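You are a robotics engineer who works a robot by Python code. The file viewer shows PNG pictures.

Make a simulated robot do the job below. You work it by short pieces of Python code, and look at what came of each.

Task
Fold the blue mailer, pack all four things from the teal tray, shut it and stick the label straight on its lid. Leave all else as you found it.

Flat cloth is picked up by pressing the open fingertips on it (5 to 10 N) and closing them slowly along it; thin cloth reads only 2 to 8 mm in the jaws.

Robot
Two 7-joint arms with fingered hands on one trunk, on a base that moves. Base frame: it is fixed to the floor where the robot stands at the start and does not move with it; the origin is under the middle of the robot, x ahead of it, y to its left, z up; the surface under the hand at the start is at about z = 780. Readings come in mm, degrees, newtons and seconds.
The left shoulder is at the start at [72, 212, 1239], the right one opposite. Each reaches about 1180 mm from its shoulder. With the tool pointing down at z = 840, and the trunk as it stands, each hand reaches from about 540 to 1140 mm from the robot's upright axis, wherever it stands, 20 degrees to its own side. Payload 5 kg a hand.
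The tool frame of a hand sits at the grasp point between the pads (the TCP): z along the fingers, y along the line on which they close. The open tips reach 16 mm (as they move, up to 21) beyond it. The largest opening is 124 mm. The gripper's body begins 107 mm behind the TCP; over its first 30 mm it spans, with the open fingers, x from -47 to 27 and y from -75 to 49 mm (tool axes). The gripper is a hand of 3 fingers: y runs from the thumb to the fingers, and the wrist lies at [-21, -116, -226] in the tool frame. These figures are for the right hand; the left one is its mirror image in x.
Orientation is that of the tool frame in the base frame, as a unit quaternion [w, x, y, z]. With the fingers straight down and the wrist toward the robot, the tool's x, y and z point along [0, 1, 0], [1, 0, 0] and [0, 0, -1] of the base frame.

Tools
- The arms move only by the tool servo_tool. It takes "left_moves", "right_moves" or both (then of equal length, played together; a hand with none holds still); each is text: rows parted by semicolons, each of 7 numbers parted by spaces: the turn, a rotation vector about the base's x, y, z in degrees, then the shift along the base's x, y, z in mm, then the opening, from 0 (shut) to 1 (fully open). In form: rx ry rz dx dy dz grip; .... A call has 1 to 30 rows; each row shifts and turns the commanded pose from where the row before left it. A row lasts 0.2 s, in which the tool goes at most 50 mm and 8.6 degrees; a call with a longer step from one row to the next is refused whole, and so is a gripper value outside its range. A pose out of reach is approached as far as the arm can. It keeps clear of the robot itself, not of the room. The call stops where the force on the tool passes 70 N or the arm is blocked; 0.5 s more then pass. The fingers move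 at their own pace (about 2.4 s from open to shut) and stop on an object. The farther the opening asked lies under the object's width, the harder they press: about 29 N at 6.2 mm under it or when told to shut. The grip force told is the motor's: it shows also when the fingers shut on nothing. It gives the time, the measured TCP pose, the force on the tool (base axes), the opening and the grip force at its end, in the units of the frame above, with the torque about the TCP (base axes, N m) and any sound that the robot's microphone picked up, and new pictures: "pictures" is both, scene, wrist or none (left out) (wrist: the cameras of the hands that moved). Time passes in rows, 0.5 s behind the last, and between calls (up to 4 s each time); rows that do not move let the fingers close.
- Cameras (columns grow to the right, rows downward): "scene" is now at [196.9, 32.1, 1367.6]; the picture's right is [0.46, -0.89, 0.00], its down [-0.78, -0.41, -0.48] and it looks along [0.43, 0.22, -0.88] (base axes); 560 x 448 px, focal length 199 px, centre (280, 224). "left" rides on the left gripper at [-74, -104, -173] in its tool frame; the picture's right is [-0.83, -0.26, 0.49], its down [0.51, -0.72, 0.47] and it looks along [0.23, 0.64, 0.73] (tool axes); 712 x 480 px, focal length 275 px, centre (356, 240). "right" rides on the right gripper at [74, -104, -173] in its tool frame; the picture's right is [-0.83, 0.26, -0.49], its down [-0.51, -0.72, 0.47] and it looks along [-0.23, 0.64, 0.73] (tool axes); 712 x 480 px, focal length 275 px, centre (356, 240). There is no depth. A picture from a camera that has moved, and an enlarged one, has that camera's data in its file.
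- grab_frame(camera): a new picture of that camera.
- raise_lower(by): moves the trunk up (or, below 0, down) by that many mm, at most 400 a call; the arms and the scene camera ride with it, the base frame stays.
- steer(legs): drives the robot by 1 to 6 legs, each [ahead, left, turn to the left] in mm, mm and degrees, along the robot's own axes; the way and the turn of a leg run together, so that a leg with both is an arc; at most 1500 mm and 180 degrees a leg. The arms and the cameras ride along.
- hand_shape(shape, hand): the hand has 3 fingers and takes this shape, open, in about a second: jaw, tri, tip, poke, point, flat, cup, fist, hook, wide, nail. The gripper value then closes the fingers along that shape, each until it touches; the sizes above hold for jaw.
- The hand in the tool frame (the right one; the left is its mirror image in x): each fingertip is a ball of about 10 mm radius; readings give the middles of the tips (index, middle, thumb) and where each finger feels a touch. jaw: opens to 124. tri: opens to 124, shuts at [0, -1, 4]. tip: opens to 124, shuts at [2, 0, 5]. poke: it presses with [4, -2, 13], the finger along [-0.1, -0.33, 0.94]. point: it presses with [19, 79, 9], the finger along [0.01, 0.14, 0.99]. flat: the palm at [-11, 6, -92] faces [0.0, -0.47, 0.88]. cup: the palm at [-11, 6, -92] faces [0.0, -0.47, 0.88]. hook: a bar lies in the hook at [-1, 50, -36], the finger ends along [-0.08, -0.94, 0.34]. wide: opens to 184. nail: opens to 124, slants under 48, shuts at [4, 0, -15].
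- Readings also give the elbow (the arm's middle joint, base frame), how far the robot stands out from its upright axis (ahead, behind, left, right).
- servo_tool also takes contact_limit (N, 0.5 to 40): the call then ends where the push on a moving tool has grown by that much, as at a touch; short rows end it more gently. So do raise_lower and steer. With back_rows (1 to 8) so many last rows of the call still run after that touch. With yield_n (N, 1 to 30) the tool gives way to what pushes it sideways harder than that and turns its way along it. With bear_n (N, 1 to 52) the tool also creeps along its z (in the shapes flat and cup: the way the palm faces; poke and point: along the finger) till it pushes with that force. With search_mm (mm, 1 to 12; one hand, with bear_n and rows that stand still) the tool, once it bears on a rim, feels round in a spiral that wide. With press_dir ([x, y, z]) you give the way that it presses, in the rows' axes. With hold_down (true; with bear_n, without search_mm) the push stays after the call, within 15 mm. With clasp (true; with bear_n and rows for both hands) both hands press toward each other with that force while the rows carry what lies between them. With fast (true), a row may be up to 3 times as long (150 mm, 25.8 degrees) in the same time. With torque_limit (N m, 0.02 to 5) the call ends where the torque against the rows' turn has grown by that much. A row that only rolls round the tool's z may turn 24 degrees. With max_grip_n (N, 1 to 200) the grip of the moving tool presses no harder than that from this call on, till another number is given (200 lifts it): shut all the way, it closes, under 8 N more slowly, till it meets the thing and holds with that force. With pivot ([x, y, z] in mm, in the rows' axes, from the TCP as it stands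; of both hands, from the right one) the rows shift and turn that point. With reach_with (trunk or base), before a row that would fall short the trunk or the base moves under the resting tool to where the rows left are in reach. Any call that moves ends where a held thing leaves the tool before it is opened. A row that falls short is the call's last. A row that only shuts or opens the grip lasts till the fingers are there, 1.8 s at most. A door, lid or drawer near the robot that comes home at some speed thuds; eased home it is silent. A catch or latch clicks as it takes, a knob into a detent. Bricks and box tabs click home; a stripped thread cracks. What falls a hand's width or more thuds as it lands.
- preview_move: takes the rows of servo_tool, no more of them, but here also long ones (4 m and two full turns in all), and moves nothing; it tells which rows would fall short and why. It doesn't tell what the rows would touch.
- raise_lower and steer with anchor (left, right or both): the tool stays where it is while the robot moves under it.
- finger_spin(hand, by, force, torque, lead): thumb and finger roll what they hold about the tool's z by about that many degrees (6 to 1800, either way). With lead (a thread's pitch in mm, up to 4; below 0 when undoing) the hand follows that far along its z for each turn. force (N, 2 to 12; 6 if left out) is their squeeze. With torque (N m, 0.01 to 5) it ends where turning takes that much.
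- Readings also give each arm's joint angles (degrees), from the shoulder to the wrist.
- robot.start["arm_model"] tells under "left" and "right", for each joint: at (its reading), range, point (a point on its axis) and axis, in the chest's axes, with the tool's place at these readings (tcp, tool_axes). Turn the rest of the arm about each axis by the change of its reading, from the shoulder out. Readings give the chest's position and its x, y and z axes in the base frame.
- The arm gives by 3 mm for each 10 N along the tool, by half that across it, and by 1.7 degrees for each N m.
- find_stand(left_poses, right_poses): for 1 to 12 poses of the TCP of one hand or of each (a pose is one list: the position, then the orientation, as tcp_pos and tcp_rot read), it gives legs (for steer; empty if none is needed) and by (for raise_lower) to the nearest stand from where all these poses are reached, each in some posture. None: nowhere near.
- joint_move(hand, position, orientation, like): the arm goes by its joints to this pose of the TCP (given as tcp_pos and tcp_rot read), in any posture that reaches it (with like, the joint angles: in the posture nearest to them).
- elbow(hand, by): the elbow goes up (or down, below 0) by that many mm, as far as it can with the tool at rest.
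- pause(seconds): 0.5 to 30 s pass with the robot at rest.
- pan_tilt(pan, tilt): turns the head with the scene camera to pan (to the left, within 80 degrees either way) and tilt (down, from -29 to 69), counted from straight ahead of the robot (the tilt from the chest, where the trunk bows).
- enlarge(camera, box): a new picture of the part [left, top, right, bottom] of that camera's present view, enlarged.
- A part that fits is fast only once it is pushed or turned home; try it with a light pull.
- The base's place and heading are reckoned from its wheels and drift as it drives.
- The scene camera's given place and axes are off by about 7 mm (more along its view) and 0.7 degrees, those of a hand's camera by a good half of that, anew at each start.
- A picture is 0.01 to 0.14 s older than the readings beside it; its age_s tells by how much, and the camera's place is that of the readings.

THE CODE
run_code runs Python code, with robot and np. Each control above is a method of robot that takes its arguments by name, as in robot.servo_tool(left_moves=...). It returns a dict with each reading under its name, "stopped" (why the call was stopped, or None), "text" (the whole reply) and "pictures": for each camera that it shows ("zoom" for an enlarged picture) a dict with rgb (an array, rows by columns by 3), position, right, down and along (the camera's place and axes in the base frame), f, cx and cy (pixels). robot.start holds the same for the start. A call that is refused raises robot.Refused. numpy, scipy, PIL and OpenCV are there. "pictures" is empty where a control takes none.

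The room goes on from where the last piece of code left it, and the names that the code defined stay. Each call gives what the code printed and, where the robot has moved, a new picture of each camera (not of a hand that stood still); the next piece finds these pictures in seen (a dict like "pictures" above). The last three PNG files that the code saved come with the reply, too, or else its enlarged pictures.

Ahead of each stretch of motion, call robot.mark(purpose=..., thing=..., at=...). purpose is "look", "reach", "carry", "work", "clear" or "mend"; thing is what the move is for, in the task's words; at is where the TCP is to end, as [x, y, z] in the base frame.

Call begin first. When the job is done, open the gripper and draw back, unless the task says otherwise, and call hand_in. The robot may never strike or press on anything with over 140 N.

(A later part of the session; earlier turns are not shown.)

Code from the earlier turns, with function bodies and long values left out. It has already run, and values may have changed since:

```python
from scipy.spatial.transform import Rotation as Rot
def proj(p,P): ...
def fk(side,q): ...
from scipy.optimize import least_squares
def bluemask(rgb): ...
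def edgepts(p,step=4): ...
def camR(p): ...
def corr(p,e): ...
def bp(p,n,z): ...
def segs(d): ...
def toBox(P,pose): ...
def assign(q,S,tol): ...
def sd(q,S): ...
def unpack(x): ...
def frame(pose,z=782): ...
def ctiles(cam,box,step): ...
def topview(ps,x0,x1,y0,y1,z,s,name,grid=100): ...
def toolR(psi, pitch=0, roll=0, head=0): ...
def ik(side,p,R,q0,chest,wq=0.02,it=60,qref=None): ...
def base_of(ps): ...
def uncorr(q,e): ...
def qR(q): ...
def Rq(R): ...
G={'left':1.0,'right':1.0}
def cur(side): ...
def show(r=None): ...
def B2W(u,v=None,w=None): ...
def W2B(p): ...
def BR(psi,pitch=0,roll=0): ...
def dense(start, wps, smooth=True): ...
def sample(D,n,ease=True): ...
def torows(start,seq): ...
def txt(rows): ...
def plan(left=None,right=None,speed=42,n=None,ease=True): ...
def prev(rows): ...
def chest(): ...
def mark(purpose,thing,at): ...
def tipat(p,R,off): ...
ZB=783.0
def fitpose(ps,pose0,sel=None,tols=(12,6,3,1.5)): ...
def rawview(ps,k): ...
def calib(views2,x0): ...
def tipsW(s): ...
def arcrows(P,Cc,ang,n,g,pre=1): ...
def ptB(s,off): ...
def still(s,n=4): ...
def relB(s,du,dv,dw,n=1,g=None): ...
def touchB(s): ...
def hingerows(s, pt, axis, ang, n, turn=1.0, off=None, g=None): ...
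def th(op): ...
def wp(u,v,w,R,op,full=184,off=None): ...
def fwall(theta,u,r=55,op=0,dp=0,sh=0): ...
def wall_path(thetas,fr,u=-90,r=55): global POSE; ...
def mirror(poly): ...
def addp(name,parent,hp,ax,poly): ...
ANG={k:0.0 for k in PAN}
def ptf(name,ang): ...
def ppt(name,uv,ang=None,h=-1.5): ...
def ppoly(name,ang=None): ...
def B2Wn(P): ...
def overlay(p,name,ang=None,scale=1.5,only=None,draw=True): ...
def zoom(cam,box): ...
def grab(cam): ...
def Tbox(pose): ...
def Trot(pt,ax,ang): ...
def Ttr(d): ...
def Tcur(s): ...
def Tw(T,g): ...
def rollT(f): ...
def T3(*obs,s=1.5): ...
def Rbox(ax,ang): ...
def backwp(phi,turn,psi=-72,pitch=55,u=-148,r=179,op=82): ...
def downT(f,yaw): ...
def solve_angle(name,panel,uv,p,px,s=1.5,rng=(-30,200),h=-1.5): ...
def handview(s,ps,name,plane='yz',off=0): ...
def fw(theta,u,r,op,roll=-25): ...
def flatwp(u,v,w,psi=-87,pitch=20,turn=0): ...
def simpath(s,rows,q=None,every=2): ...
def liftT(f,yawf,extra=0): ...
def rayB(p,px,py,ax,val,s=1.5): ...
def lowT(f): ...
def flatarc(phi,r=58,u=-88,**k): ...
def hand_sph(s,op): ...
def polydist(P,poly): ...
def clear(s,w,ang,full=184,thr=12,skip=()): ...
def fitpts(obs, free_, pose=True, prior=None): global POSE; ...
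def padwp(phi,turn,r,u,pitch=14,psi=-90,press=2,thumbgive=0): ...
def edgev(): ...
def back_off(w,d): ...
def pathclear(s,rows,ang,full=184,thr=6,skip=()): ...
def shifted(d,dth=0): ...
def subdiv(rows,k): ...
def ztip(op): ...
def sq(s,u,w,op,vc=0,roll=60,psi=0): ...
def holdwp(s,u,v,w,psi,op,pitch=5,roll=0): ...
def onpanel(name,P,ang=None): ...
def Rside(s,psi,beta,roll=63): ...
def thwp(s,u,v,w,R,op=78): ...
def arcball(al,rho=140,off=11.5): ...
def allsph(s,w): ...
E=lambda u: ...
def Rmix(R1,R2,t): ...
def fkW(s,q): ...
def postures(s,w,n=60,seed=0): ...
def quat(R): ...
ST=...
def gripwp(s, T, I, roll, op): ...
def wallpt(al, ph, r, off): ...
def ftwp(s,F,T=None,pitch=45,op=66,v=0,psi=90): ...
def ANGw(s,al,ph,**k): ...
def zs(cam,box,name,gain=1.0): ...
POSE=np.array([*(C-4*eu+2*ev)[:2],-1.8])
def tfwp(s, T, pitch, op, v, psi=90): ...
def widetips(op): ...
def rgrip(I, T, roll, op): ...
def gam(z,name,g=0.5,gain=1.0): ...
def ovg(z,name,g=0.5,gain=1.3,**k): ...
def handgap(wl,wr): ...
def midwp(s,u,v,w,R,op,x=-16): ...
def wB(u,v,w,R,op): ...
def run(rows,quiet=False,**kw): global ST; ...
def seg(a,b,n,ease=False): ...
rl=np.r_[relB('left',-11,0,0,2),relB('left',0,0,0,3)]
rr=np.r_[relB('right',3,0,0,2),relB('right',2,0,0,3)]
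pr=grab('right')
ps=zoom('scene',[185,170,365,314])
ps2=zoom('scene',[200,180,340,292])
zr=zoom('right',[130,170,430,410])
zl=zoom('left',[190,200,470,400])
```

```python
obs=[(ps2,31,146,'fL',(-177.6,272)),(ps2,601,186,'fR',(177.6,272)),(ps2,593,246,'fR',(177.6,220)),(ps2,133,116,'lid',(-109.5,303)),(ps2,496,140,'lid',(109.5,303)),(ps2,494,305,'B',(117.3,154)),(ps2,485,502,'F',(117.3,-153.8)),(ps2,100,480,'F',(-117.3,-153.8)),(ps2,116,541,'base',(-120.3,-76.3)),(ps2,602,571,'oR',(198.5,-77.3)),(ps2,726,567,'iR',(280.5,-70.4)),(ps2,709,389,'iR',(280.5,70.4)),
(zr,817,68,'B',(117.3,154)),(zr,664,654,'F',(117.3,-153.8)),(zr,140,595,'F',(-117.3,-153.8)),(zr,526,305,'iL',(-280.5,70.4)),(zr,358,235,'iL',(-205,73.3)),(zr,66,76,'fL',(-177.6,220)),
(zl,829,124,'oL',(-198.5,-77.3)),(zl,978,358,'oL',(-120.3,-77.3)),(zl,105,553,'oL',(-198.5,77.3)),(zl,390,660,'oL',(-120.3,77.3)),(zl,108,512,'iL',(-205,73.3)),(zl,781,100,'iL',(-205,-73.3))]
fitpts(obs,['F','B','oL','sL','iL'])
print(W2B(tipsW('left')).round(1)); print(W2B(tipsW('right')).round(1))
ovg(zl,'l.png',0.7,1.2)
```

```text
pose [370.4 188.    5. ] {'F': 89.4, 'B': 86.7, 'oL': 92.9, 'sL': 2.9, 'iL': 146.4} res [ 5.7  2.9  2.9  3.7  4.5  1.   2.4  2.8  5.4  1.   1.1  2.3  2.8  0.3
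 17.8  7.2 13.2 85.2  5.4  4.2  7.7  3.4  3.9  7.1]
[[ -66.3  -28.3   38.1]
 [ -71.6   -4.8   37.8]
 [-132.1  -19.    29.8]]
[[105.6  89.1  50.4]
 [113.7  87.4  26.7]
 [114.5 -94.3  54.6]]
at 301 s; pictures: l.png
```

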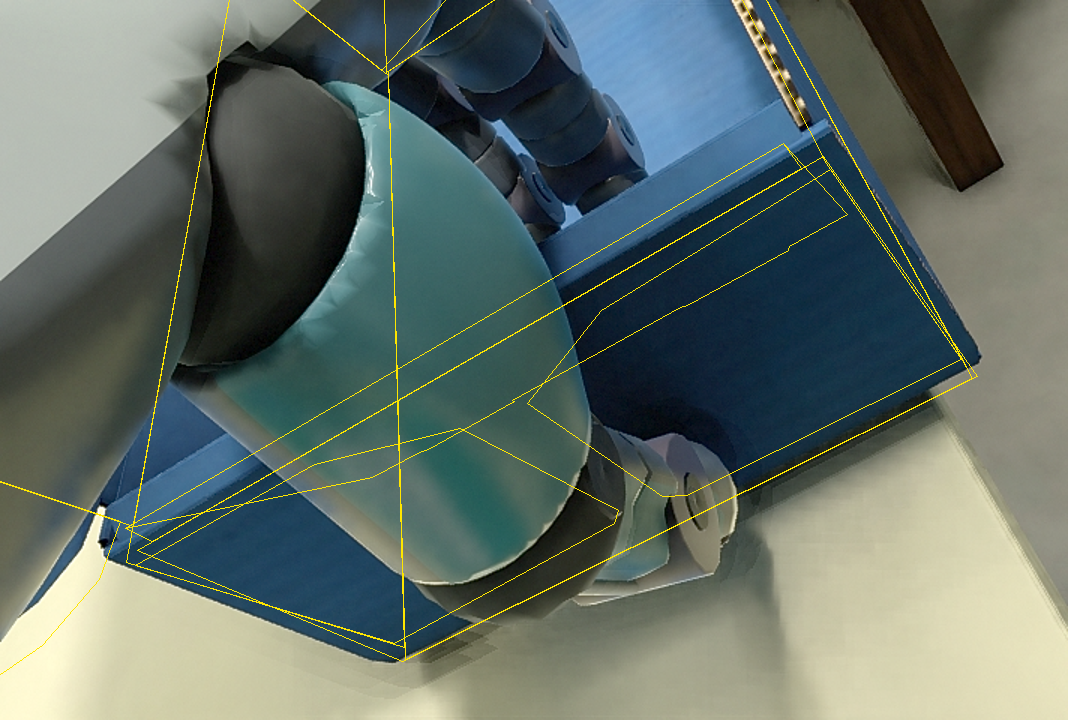

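```python
def fit6(obs,free_):
    x0=np.r_[POSE,0,0,0,[ANG[k] for k in free_]]
    def X(x,pan,uv):
        A=dict(ANG); A.update(zip(free_,x[6:])); P=Rot.from_rotvec(np.radians([x[4],x[5],0])).apply(ppt(pan,uv,A))+[0,0,x[3]]
        C,eu,ev=frame(x[:3],ZB); return C+P[0]*eu+P[1]*ev+np.array([0,0,P[2]])
    def f(x):
        r=[]
        for p,px,py,pan,uv in obs:
            W=X(x,pan,uv); r+=list((proj(p,W)-np.array([px,py])/1.5)*np.linalg.norm(W-p['position'])/p['f'])
        return np.r_[r,(x-x0)*0.01]
    s=least_squares(f,x0,loss='soft_l1',f_scale=2)
    print('pose',s.x[:3].round(1),'dz,rot_u,rot_v',s.x[3:6].round(1),dict(zip(free_,s.x[6:].round(1))),'res',np.abs(s.fun[:2*len(obs)]).reshape(-1,2).max(1).round(1)); return s.x
ANG.update(oL=90,sL=50,iL=95,F=91,B=87)
obs=[o for o in obs if not (o[0] is zr and o[3]=='fL')]
x=fit6(obs,['F','B','oL','sL','iL'])
```

```text
pose [367.4 189.7   5.9] dz,rot_u,rot_v [ 6.4 -0.2  2. ] {'F': np.float64(89.7), 'B': np.float64(87.3), 'oL': np.float64(88.5), 'sL': np.float64(56.5), 'iL': np.float64(93.5)} res [1.5 0.7 1.9 0.5 0.3 1.  1.4 0.6 0.8 0.1 1.1 3.  2.2 0.5 1.2 0.8 2.9 0.9
 2.6 0.7 0.8 0.5 0.6]
at 301 s; pictures: none, as the robot has not moved
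```

```python
POSE=x[:3].copy(); ANG.update(F=89.7,B=87.3,oL=89,sL=56,iL=94)
rl=np.r_[relB('left',0,0,-10,3),relB('left',0,0,0,2)]
rr=np.array([[0,0,0,0,0,0,g/184] for g in (170,160,154,154,154)],float)
run({'left':rl,'right':rr})
print(W2B(tipsW('left')).round(1)); print(W2B(tipsW('right')).round(1)); touchB('right')
ps=zoom('scene',[185,170,365,314]); overlay(ps,'s.png')
zl=zoom('left',[190,200,470,400]); ovg(zl,'l.png',0.7,1.2)
```

```text
t 302.3 stopped: None
  left [342.  288.  811.5] box [-100.4  -15.2   28.5] F [0.2, 2.4, 2.4] T [0.06, -0.01, -0.01] open 40.6 1.7 q [44, 49, -47, 95, 96, -66, -71] elb [-62, 588, 1077]
  right [378.6  85.5 827.7] box [104.8   0.5  44.7] F [1.2, -1.1, 1.3] T [0.02, -0.07, 0.09] open 164.6 5.0 q [22, 37, -40, 105, 58, -18, 53] elb [-10, -460, 968]
   | left_mean force: [0.26, 2.3, 1.41]
   | left_fingertips: [[-7.7, 33.8, 4.5], [16.2, 29.4, 4.9], [0.5, -30.4, 4.8]]
   | left_touch: [-, [15.7, 19.5, 7.9], [1.1, -21.1, 4.7]]
   | right_mean force: [-0.24, -1.92, 0.28]
   | right_fingertips: [[9.0, 88.4, -8.2], [-16.2, 88.3, -7.3], [-0.1, -93.8, -11.2]]
   | right_touch: [[9.3, 77.8, -17.8], [-15.8, 79.7, -6.8], [0.8, -74.5, -17.6]]
   | left joints allow a turn about the tool's z of: [130.0, -210.0]
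   | right joints allow a turn about the tool's z of: [150.0, -10.0]
[[ -66.4  -23.3   28.2]
 [ -70.4    0.6   27.3]
 [-130.   -14.4   20. ]]
[[109.2  89.4  50.3]
 [118.3  87.7  26.9]
 [114.7 -92.9  55.2]]
right touch [[9.3, 77.8, -17.8], [-15.8, 79.7, -6.8], [0.8, -74.5, -17.6]]
   -> [117.8  79.1  55.1]
   -> [117.6  79.2  27.6]
   -> [120.3 -73.4  57.3]
at 302 s; pictures: scene, left, s.png, l.png
```

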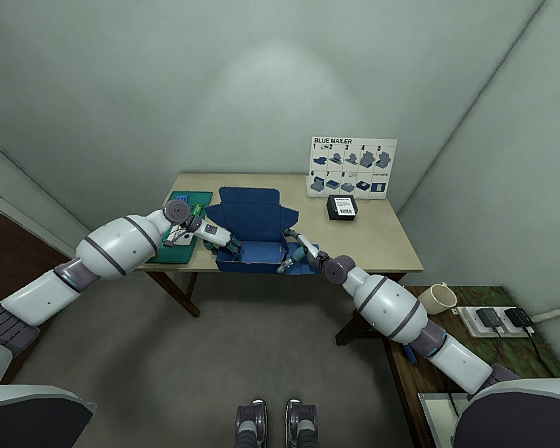

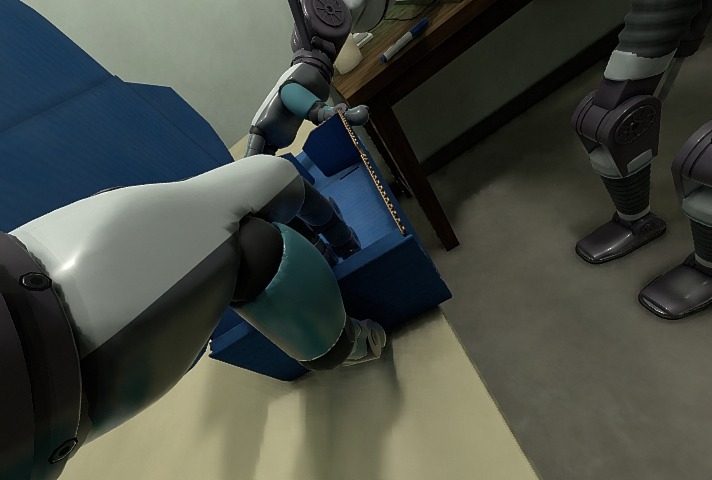

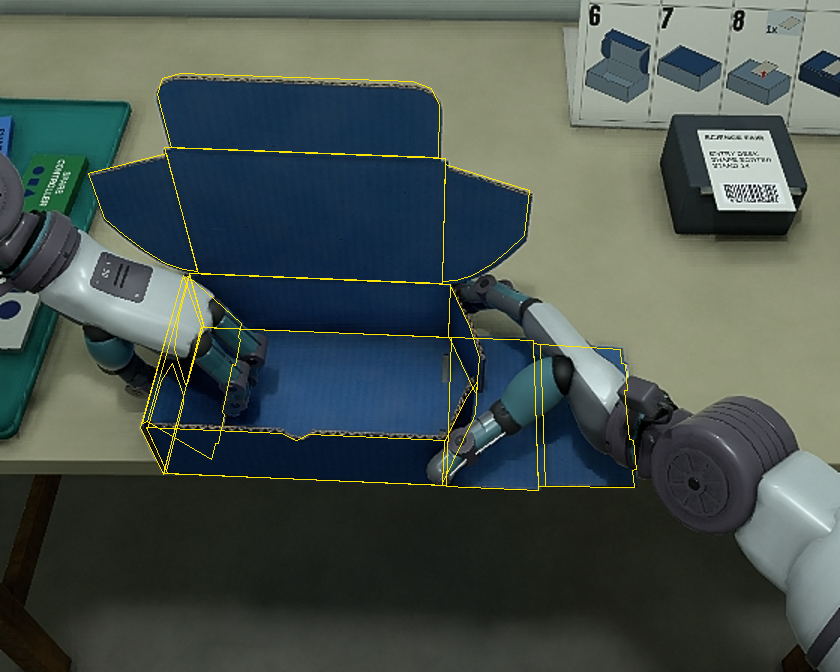

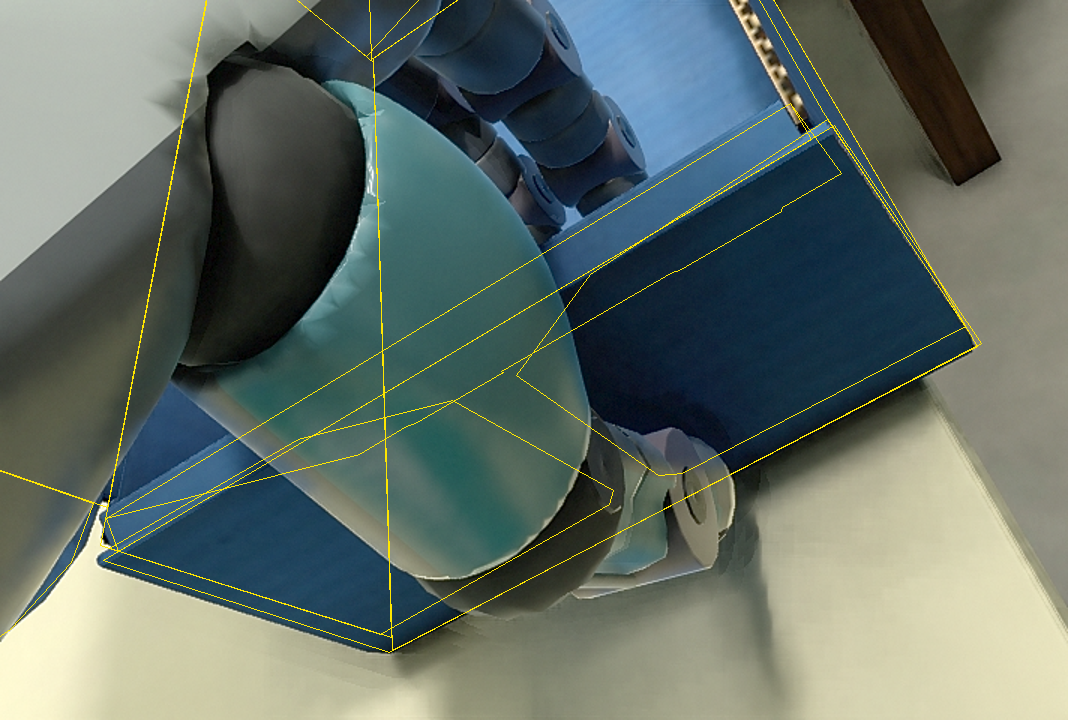

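```python
def pinchwp(s,u,v,w,pitch=0,op=12):
    m=1 if s=='right' else -1; R=BR(m*90,pitch); return (tipat(B2W(m*u,v,w),R,[0,0,4]),R,op/184)
w2=pinchwp('left',117.5,-15,23,1)
rl=seg((*cur('left'),G['left']),w2,4); rl[:,6]=np.array([28,18,8,0])/184
rl=np.r_[rl,[[0,0,0,0,0,0,0]]]
mark('work','left side wall of the blue mailer',w2[0])
run({'left':rl},max_grip_n=10)
print(W2B(tipsW('left')).round(1)); touchB('left')
zr=zoom('right',[235,255,305,375]); gam(zr,'r.png',0.45,1.3)
zl=zoom('left',[190,180,470,380]); ovg(zl,'l.png',0.7,1.2,draw=False)
```

```text
t 303.7 stopped: None
  left [341.  304.9 808.9] box [-117.3  -14.5   25.9] F [0.5, 1.0, 0.0] T [-0.04, 0.0, 0.0] open 26.0 9.8 q [45, 50, -49, 97, 91, -67, -66] elb [-58, 592, 1089]
  right [379.   85.9 827.5] box [104.4   0.9  44.5] F [-0.3, -1.1, 0.5] T [-0.03, -0.03, -0.01] open 159.3 7.9 q [22, 37, -40, 105, 57, -18, 53] elb [-11, -461, 964]
   | left_fingertips: [[-8.0, 21.5, 3.3], [15.5, 19.7, 3.1], [1.1, -16.9, 1.8]]
   | left_touch: [-, [15.7, 10.5, 4.4], [0.6, -8.2, 2.5]]
   | right_fingertips: [[8.6, 86.6, -6.9], [-16.4, 87.4, -6.6], [0.1, -90.1, -7.5]]
   | right_touch: [[9.3, 78.0, -14.2], [-14.7, 79.2, -2.3], [0.9, -79.2, -11.2]]
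   | left joints allow a turn about the tool's z of: [140.0, -210.0]
[[ -95.8  -22.5   22.9]
 [ -97.6    1.    23.1]
 [-134.2  -13.4   23.9]]
left touch [None, [15.7, 10.5, 4.4], [0.6, -8.2, 2.5]]
   -> [-106.8    1.2   21.7]
   -> [-125.5  -13.9   23.3]
at 304 s; pictures: scene, right, left, r.png, l.png
```

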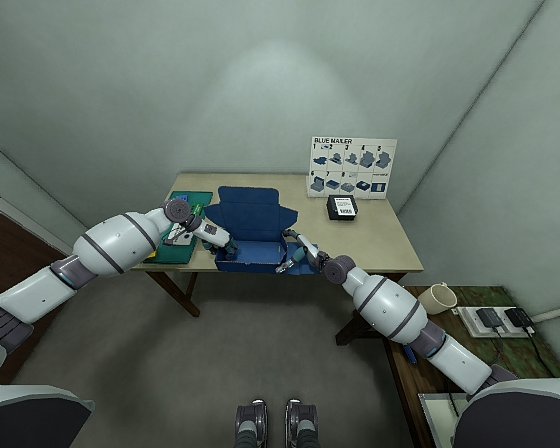

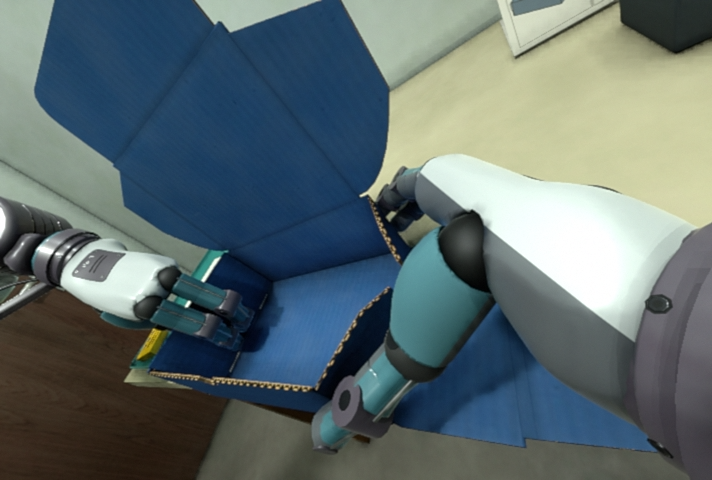

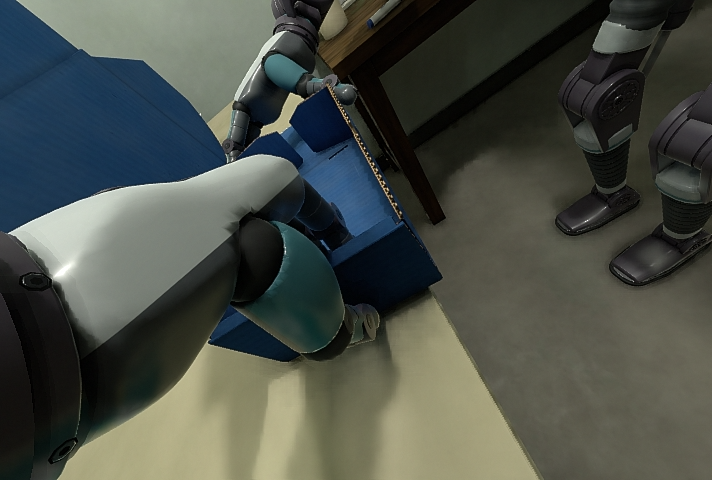

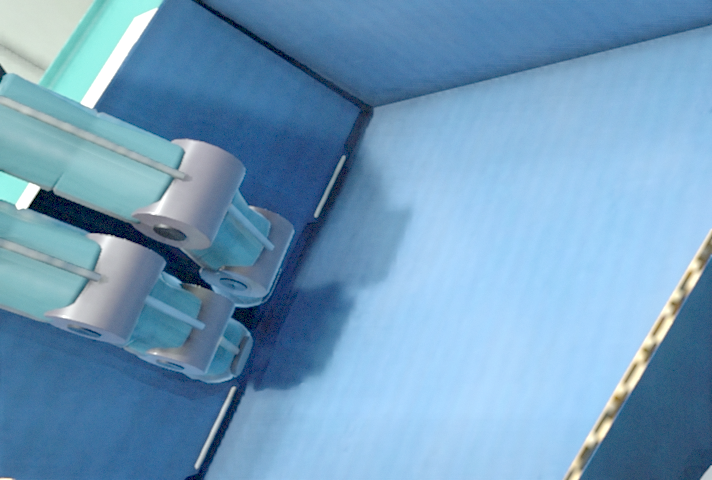

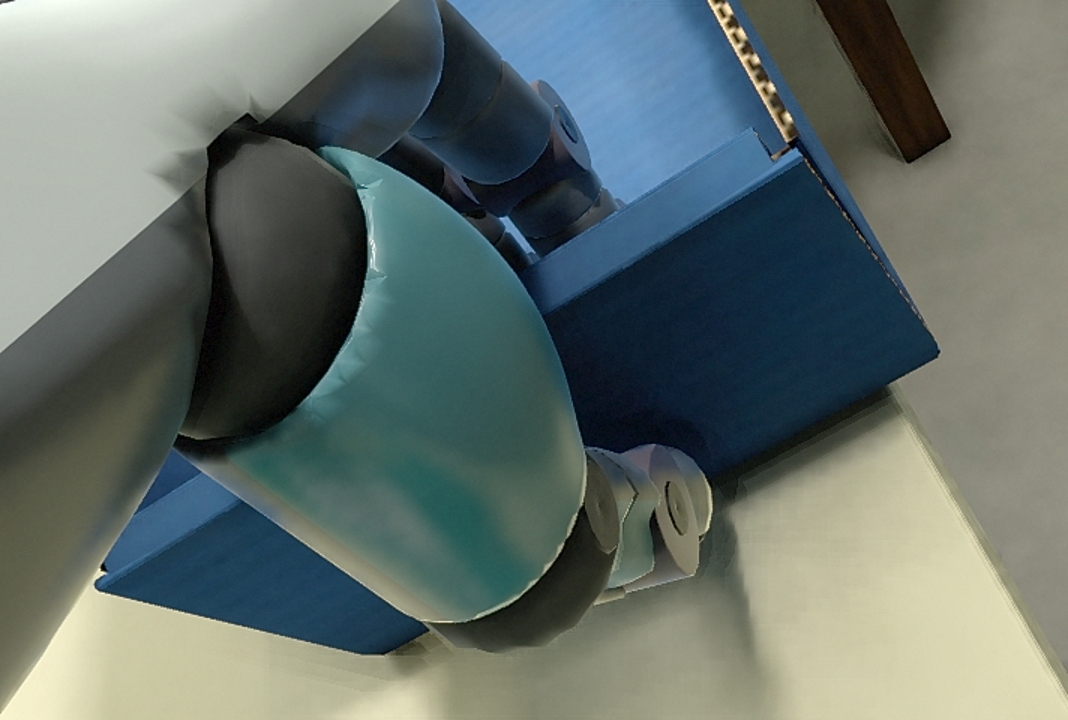

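```python
run(still('left',3),max_grip_n=18)
print(W2B(tipsW('left')).round(1)); touchB('left'); touchB('right')
zr=zoom('right',[235,255,305,375]); gam(zr,'r.png',0.45,1.3)
zl=zoom('left',[190,180,470,380]); ovg(zl,'l.png',0.7,1.2,draw=False)
```

```text
t 304.8 stopped: None
  left [339.3 307.4 809.9] box [-120.   -15.9   26.9] F [-1.0, 5.1, -1.6] T [-0.02, 0.02, -0.05] open 15.6 17.7 q [45, 51, -49, 96, 91, -67, -67] elb [-58, 592, 1089]
  right [379.6  82.  829.4] box [108.4   1.1  46.4] F [1.9, -5.7, 1.4] T [-0.03, -0.03, -0.11] open 151.6 2.7 q [21, 37, -40, 105, 57, -18, 53] elb [-14, -461, 964]
   | left_mean force: [-1.08, 4.22, -0.87]
   | left_fingertips: [[-8.4, 13.6, 1.9], [15.2, 13.1, 3.6], [-0.5, -11.8, 1.8]]
   | left_touch: [[-8.0, 4.7, 1.8], [16.1, 4.6, 2.9], [-0.6, -3.7, 2.6]]
   | right_mean force: [1.06, -3.99, 0.75]
   | right_fingertips: [[8.9, 85.8, -5.0], [-14.5, 85.8, -4.7], [-0.4, -86.6, -5.7]]
   | right_touch: [[8.9, 76.7, -12.1], [-15.0, 79.7, -0.8], [0.0, -77.1, -10.4]]
   | left joints allow a turn about the tool's z of: [140.0, -210.0]
[[-106.3  -24.3   25.2]
 [-106.9   -0.7   23.5]
 [-131.8  -16.5   25. ]]
left touch [[-8.0, 4.7, 1.8], [16.1, 4.6, 2.9], [-0.6, -3.7, 2.6]]
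   -> [-115.2  -23.9   25.1]
   -> [-115.4    0.2   24.1]
   -> [-123.6  -16.5   24.3]
right touch [[8.9, 76.7, -12.1], [-15.0, 79.7, -0.8], [0.0, -77.1, -10.4]]
   -> [116.7  78.4  54.3]
   -> [115.8  79.7  27.7]
   -> [117.2 -75.6  55.6]
at 305 s; pictures: scene, right, left, r.png, l.png
```

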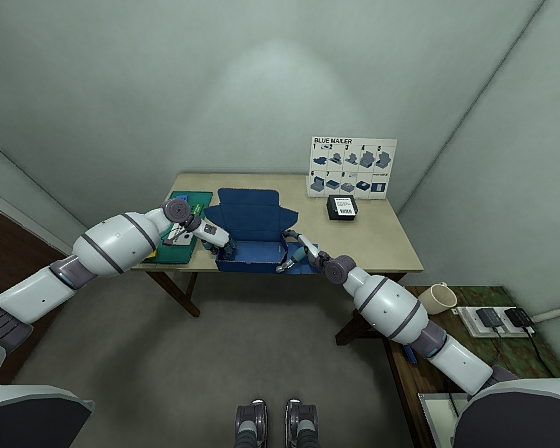

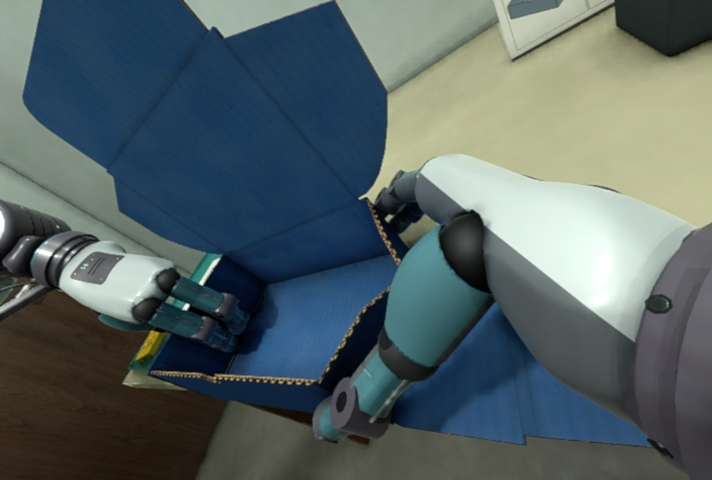

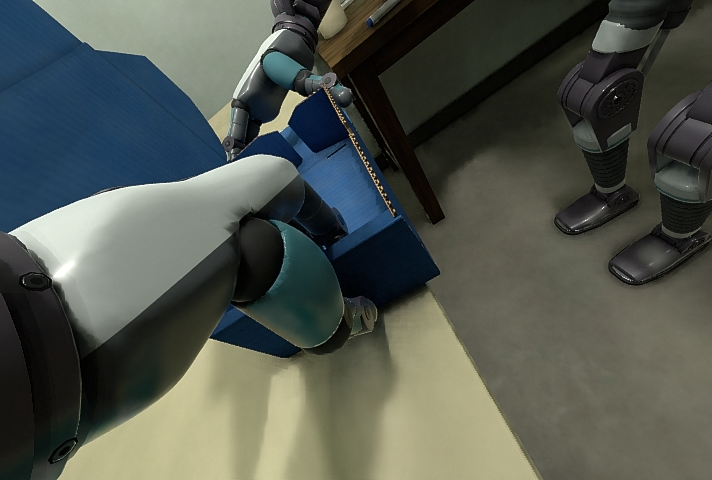

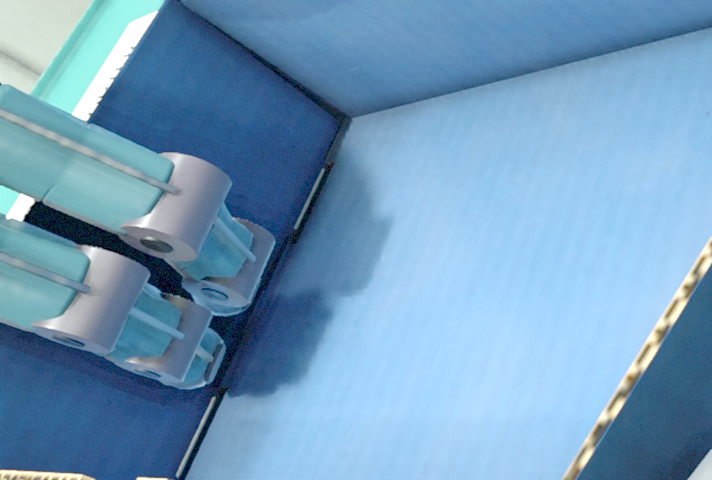

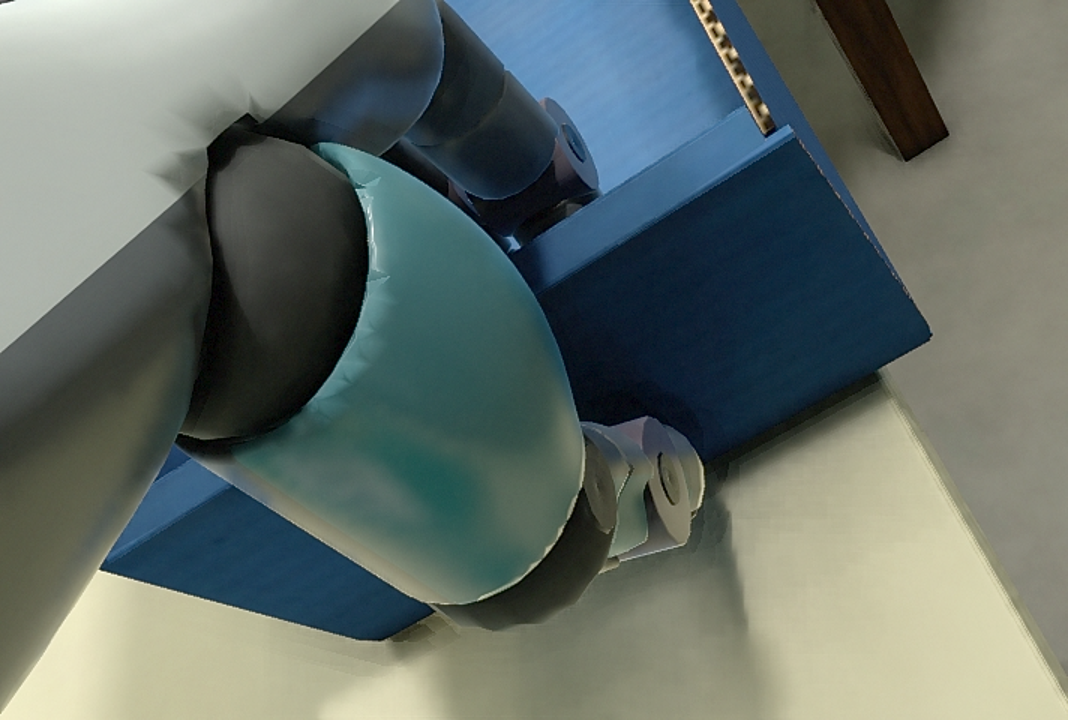

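```python
zb=zoom('right',[245,280,285,320]); gam(zb,'r1.png',0.45,1.5)
zf=zoom('right',[215,345,255,385]); gam(zf,'r2.png',0.45,1.5)
zsn=zoom('scene',[222,236,252,266]); gam(zsn,'s.png',0.5,1.3)
print(W2B(zb['position']),zb['f'],W2B(zsn['position']))
```

```text
[ 236.6576134  -100.61628357  192.24396298] 3298.7 [ 119.11967462 -436.75494478  726.6332383 ]
at 305 s; pictures: r1.png, r2.png, s.png
```

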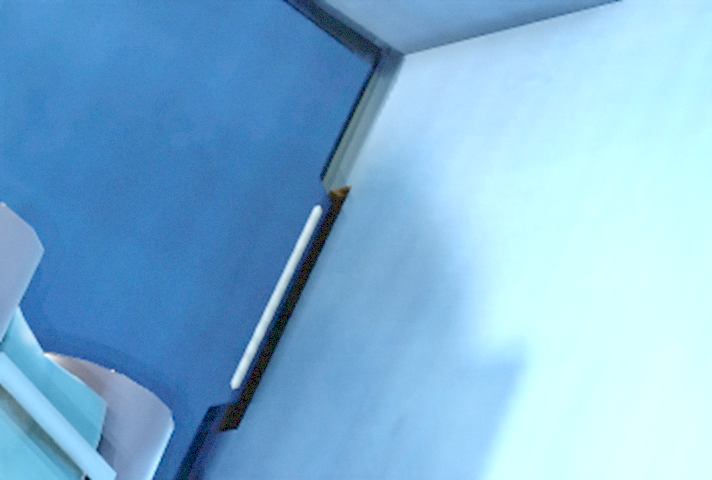

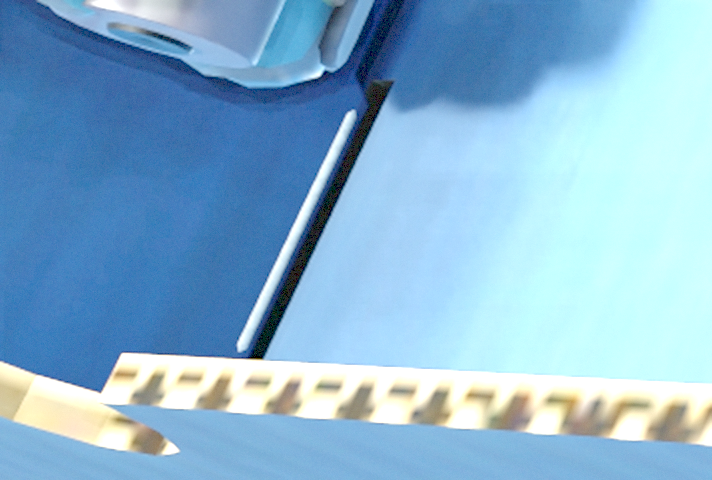

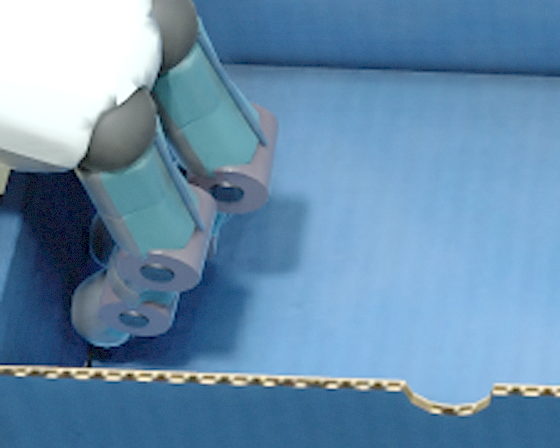

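```python
run({'right':np.array([[0,0,0,0,0,0,146/184]]*2,float)},quiet=True)
print(ST['right_opening'],ST['right_gripper_force']); touchB('right')
zb=zoom('right',[205,235,315,345]); gam(zb,'r1.png',0.45,1.4)
zl=zoom('left',[190,180,470,380]); ovg(zl,'l.png',0.7,1.2,draw=False)
ps=zoom('scene',[185,170,365,314]); ANG.update(F=91,B=90.5,oL=90,sL=55,iL=125,eFR=68,eBR=68); overlay(ps,'s.png')
```

```text
151.0 23.6
right touch [[9.0, 76.0, -10.3], [-15.0, 77.8, -0.9], [0.3, -77.1, -9.6]]
   -> [115.   77.8  53.8]
   -> [115.9  77.9  28. ]
   -> [116.1 -75.5  55.8]
at 306 s; pictures: scene, left, r1.png, l.png, s.png
```

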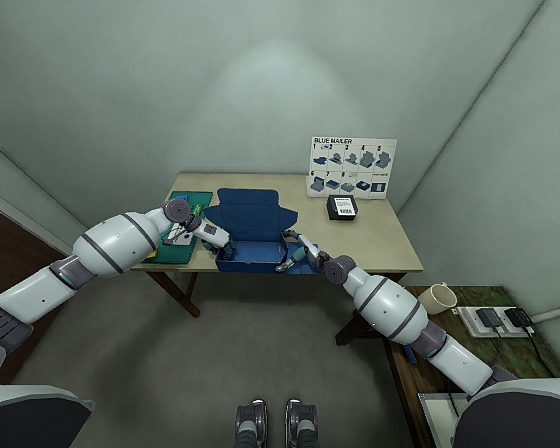

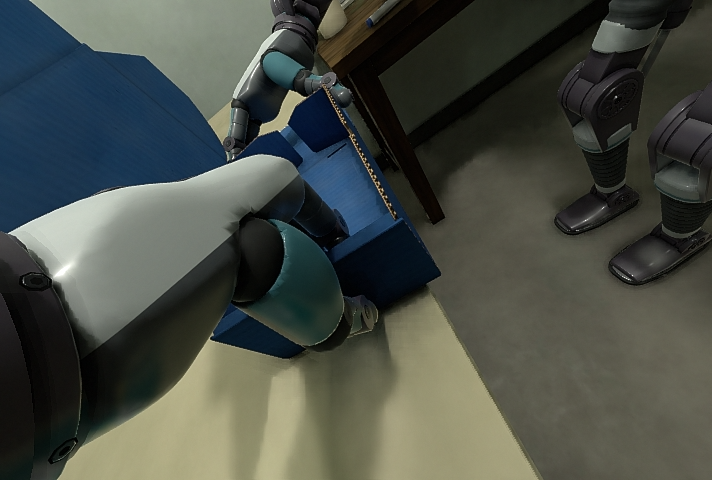

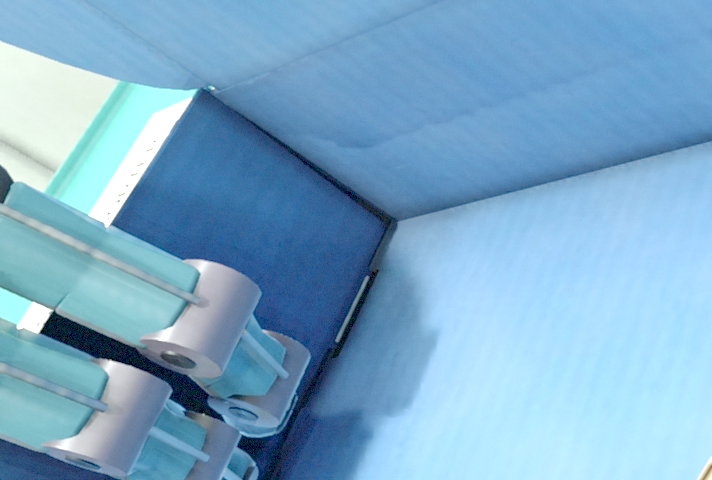

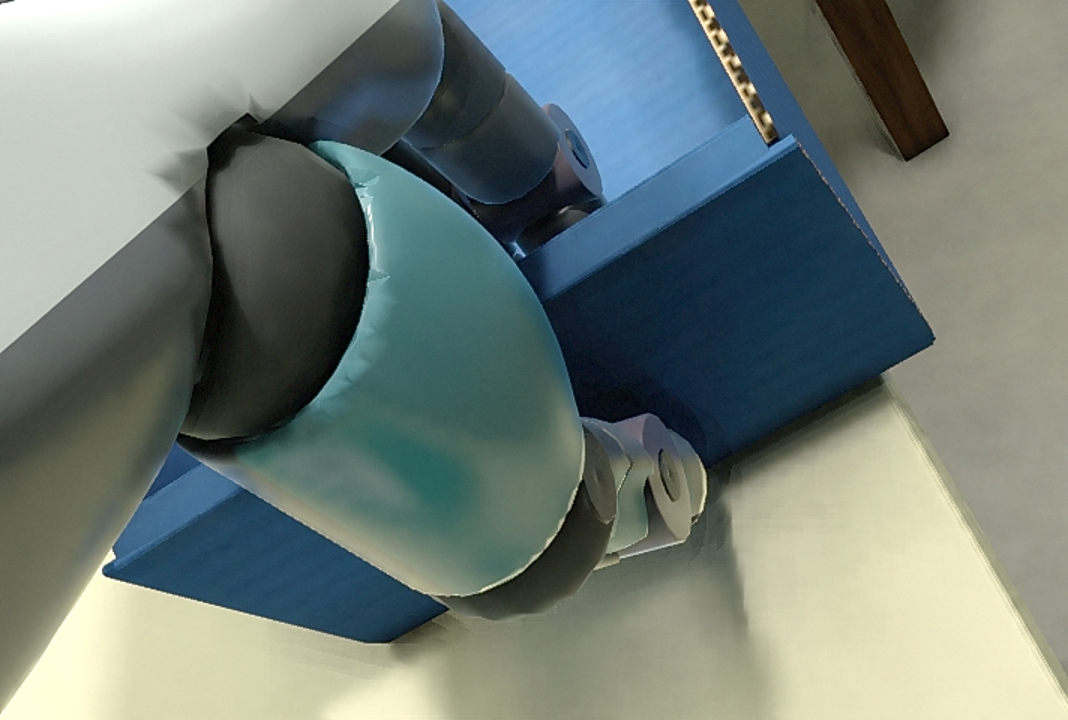

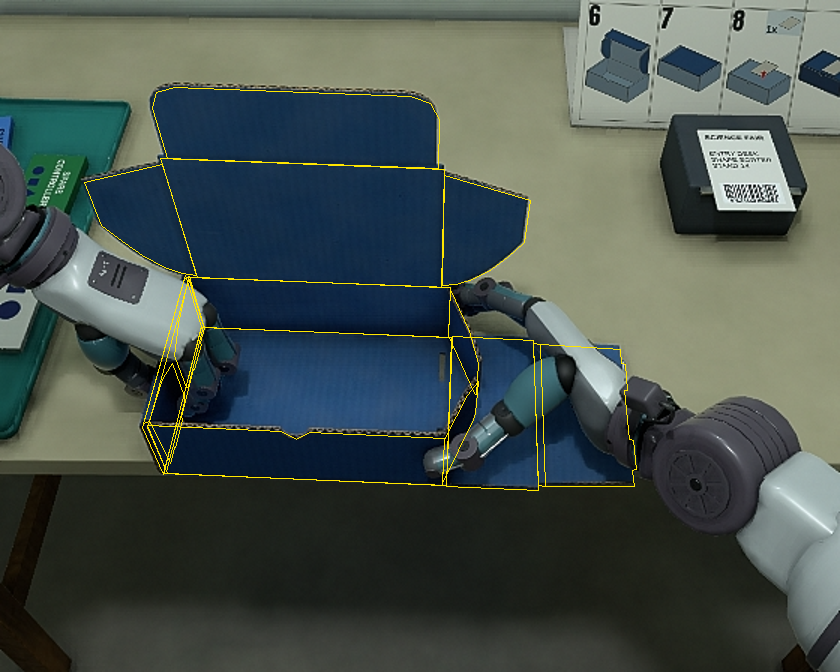

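```python
C,eu,ev=frame(POSE,ZB); POSE[:2]=(C-2*eu+1.5*ev)[:2]
Rp=BR(57,36); p0,R0_=cur('right'); print(W2B(p0))
tg=midwp('right',-108,-59,97,Rp,60)
WR=[wB(135,-4,50,R0_,176),wB(176,-32,66,Rmix(R0_,Rp,0.12),150),wB(165,-105,100,Rmix(R0_,Rp,0.4),95),wB(40,-135,105,Rmix(R0_,Rp,0.8),60),(tg[0]+B2W(28,-28,14)-B2W(0,0,0),Rp,60/184),tg]
rows=plan(None,WR,speed=42)
rr=np.r_[[[0,0,0,0,0,0,146/184]],[[0,0,0,0,0,0,165/184]],rows['right']]; rr[2:4,6]=174/184
rl=np.array([[0,0,0,0,0,0,0]]*len(rr),float)
pathclear('right',rr[3:],ANG,thr=4); simpath('right',rr,every=4)
Lnow=(*cur('left'),13/184); print(handgap(Lnow,tg), len(rr))
mark('reach','top of the left side wall',tg[0])
run({'left':rl,'right':rr},max_grip_n=200)
print(W2B(tipsW('right')).round(1)); print(W2B(tipsW('left')).round(1))
zl5=zoom('left',[330,180,450,280]); gam(zl5,'l.png',0.6,1.3)
ps=zoom('scene',[185,170,365,314]); overlay(ps,'s.png')
```

```text
[110.27267857  -0.280643    46.6       ]
0 [21, 37, -40, 105, 57, -19, 53] 0.0 elb [-14, -461, 964] wr [289, -143, 906]
4 [21, 44, -42, 108, 62, -15, 50] 0.0 elb [-12, -504, 997] wr [281, -182, 916]
8 [14, 51, -39, 120, 49, -13, 41] 0.0 elb [-49, -555, 1035] wr [217, -207, 963]
12 [14, 42, -41, 126, 29, -22, 29] 0.0 elb [-58, -501, 982] wr [173, -123, 988]
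16 [23, 28, -53, 121, 13, -30, 13] 0.0 elb [-12, -385, 924] wr [159, 19, 989]
18 [27, 23, -55, 115, 13, -29, 12] 0.0 elb [12, -346, 916] wr [184, 58, 975]
(8.5, 'palm', 'Mdip') 19
t 310.8 stopped: None
  left [340.1 304.4 809.7] box [-114.9  -16.9   26.7] F [-0.8, 0.6, 0.0] T [0.02, 0.0, 0.02] open 8.3 29.1 q [45, 50, -49, 97, 91, -67, -66] elb [-57, 591, 1090]
  right [268.3 269.1 858.3] box [-87.1 -92.   75.3] F [0.0, -0.2, -1.0] T [-0.04, -0.01, 0.03] open 59.5 0.0 q [27, 23, -56, 114, 13, -30, 12] elb [12, -342, 916]
   | left_fingertips: [[-7.1, 12.7, 2.4], [15.5, 12.0, 3.7], [1.3, -12.3, 2.5]]
   | left_touch: [[-7.0, 4.9, 1.8], [15.9, 5.0, 4.3], [1.2, -4.3, 3.5]]
   | right_fingertips: [[7.5, 38.8, 5.1], [-14.7, 38.7, 5.2], [0.3, -41.6, 4.0]]
   | left joints allow a turn about the tool's z of: [140.0, -120.0]
   | right joints allow a turn about the tool's z of: [30.0, -290.0]
[[-120.2  -79.5   93.7]
 [-108.1  -60.9   93.7]
 [ -60.9 -109.3   47.8]]
[[-102.2  -24.    24.5]
 [-102.9   -1.4   23.2]
 [-127.2  -15.7   24. ]]
at 311 s; pictures: scene, right, l.png, s.png
```

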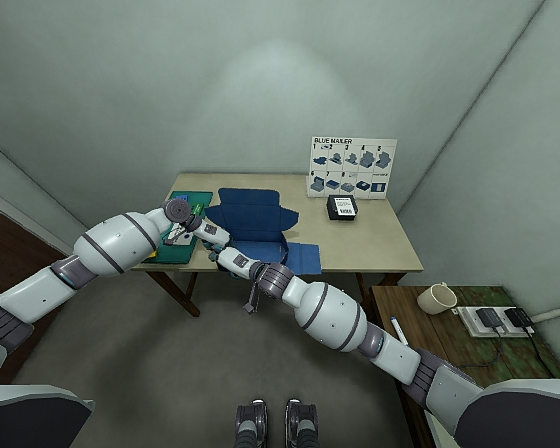

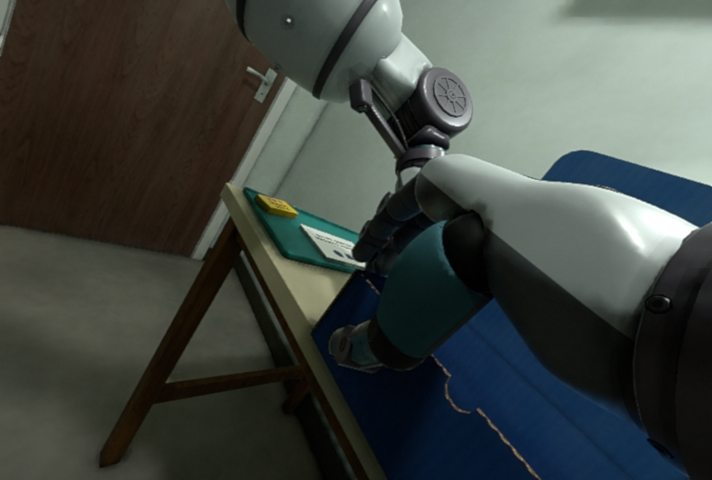

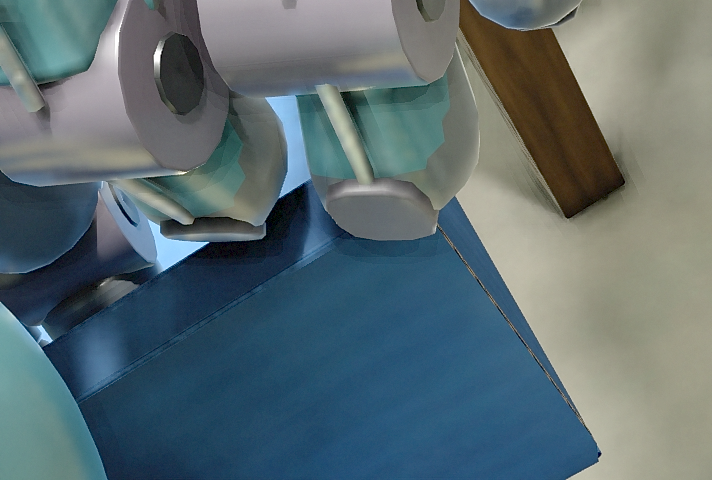

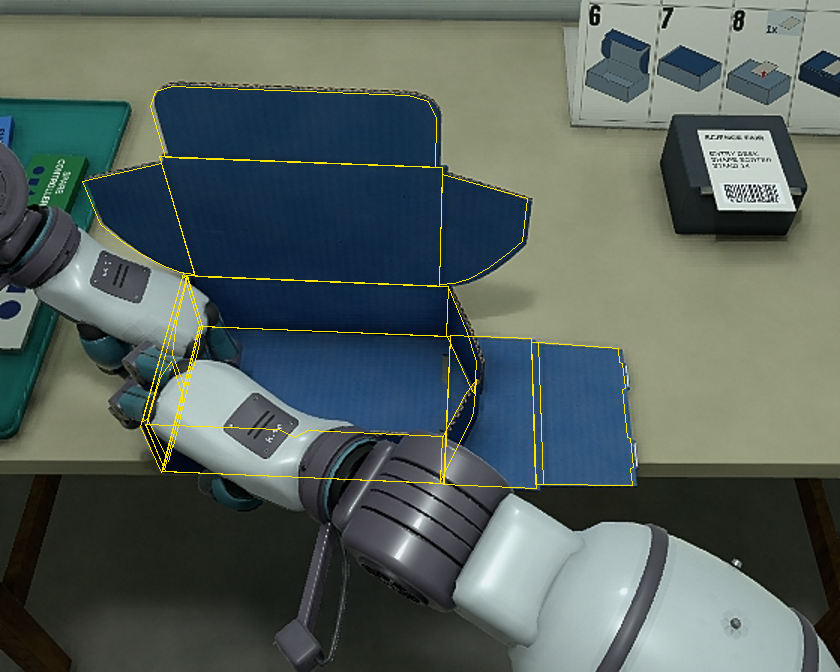

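```python
rr=np.r_[relB('right',2,1,-2,1),relB('right',2,2,-24,6)]
mark('work','top of the left side wall',cur('right')[0]+[0,-3,-8])
run({'right':rr},contact_limit=38)
print(W2B(tipsW('right')).round(1)); touchB('right'); print(W2B(tipsW('left')).round(1))
zl6=zoom('left',[330,180,450,280]); gam(zl6,'l.png',0.6,1.3)
```

```text
t 312.7 stopped: None
  left [340.3 305.5 808.8] box [-116.   -16.6   25.8] F [6.1, 2.9, -3.8] T [0.0, -0.06, 0.1] open 7.4 28.4 q [45, 50, -49, 96, 90, -67, -67] elb [-57, 591, 1087]
  right [267.7 266.5 847.3] box [-84.6 -92.8  64.3] F [-8.6, -2.9, 25.9] T [0.94, -0.98, 0.2] open 63.3 0.0 q [26, 24, -56, 112, 12, -24, 11] elb [2, -348, 919]
   | left_fingertips: [[-8.4, 11.4, 1.5], [15.5, 12.0, 3.7], [2.1, -11.9, 2.9]]
   | left_touch: [[-8.0, 3.3, 1.4], [16.8, 4.7, 4.9], [1.8, -4.9, 2.8]]
   | right_fingertips: [[7.5, 38.8, 5.1], [-15.6, 46.2, 3.9], [0.3, -41.6, 4.0]]
   | right_touch: [-, [-14.7, 44.9, 17.0], -]
   | right joints allow a turn about the tool's z of: [30.0, -290.0]
[[-117.1  -81.3   84.3]
 [-108.9  -59.1   90.1]
 [ -59.2 -109.    35.3]]
right touch [None, [-14.7, 44.9, 17.0], None]
   -> [-115.4  -56.    79. ]
[[-104.5  -25.    24.4]
 [-104.    -1.    22.4]
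 [-127.9  -14.6   22.7]]
at 313 s; pictures: scene, right, l.png
```

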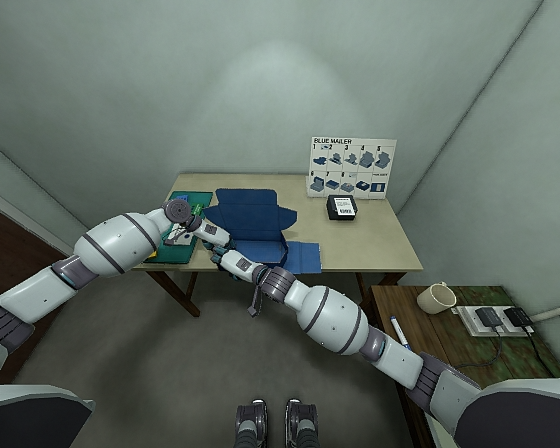

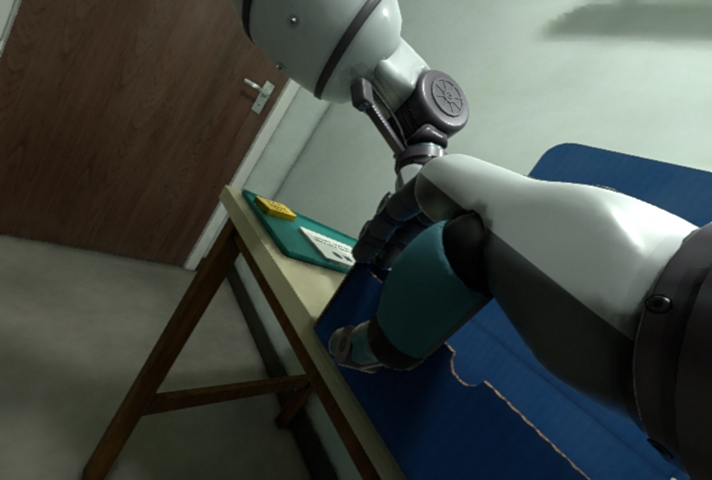

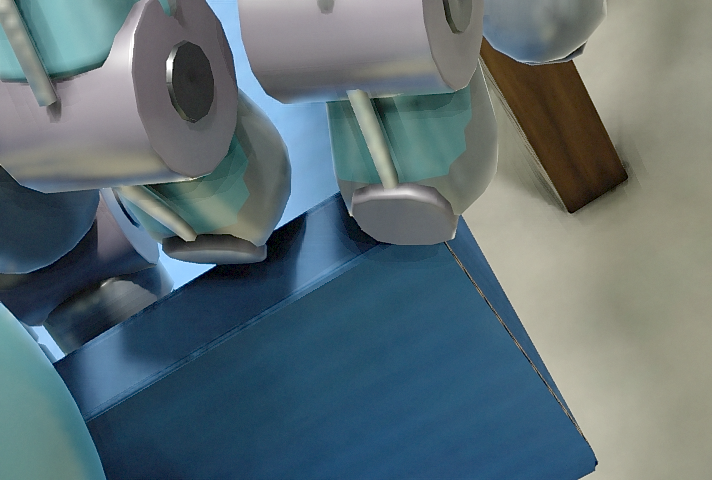

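```python
rr=np.r_[relB('right',3,-2,-10,4),relB('right',0,0,0,2)]
rl=np.r_[relB('left',1,0,-3,4,g=0),relB('left',0,0,0,2,g=0)]
run({'left':rl,'right':rr},max_grip_n=14)
print(W2B(tipsW('right')).round(1)); touchB('right'); print(W2B(tipsW('left')).round(1))
zl7=zoom('left',[330,180,450,280]); gam(zl7,'l.png',0.6,1.3)
```

```text
SOUND heard click, click
t 314.4 stopped: None
  left [338.6 303.3 807.7] box [-114.   -18.6   24.7] F [3.3, 2.7, 0.8] T [0.01, 0.05, 0.02] open 8.7 14.3 q [45, 50, -49, 96, 90, -67, -67] elb [-60, 590, 1087]
  right [268.2 264.2 844.3] box [-82.3 -92.6  61.3] F [-2.5, -1.5, 37.7] T [1.29, -1.12, 0.04] open 62.7 0.1 q [24, 24, -55, 112, 12, -21, 11] elb [-1, -353, 916]
   | left_mean force: [3.95, 3.71, 0.81]
   | left_fingertips: [[-7.8, 11.7, 1.3], [14.9, 13.6, 4.1], [3.1, -12.9, 2.7]]
   | left_touch: [[-8.6, 4.4, 2.5], [16.1, 4.8, 4.8], [2.7, -4.8, 3.0]]
   | right_mean force: [-4.26, -1.76, 37.93]
   | right_fingertips: [[9.5, 40.7, 5.0], [-15.6, 45.5, 5.0], [0.3, -41.6, 4.0]]
   | right_touch: [[7.6, 35.1, 10.9], [-12.2, 43.5, 15.6], -]
   | left joints allow a turn about the tool's z of: [140.0, -160.0]
   | right joints allow a turn about the tool's z of: [30.0, -290.0]
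   | heard: click, click
[[-116.5  -82.2   83.5]
 [-106.   -59.2   87. ]
 [ -57.6 -108.3   31.5]]
right touch [[7.6, 35.1, 10.9], [-12.2, 43.5, 15.6], None]
   -> [-115.   -80.8   75.4]
   -> [-112.2  -59.1   77.5]
[[-102.2  -26.3   23.5]
 [-100.4   -3.6   20.8]
 [-126.8  -15.5   21.9]]
at 314 s; pictures: scene, l.png
```

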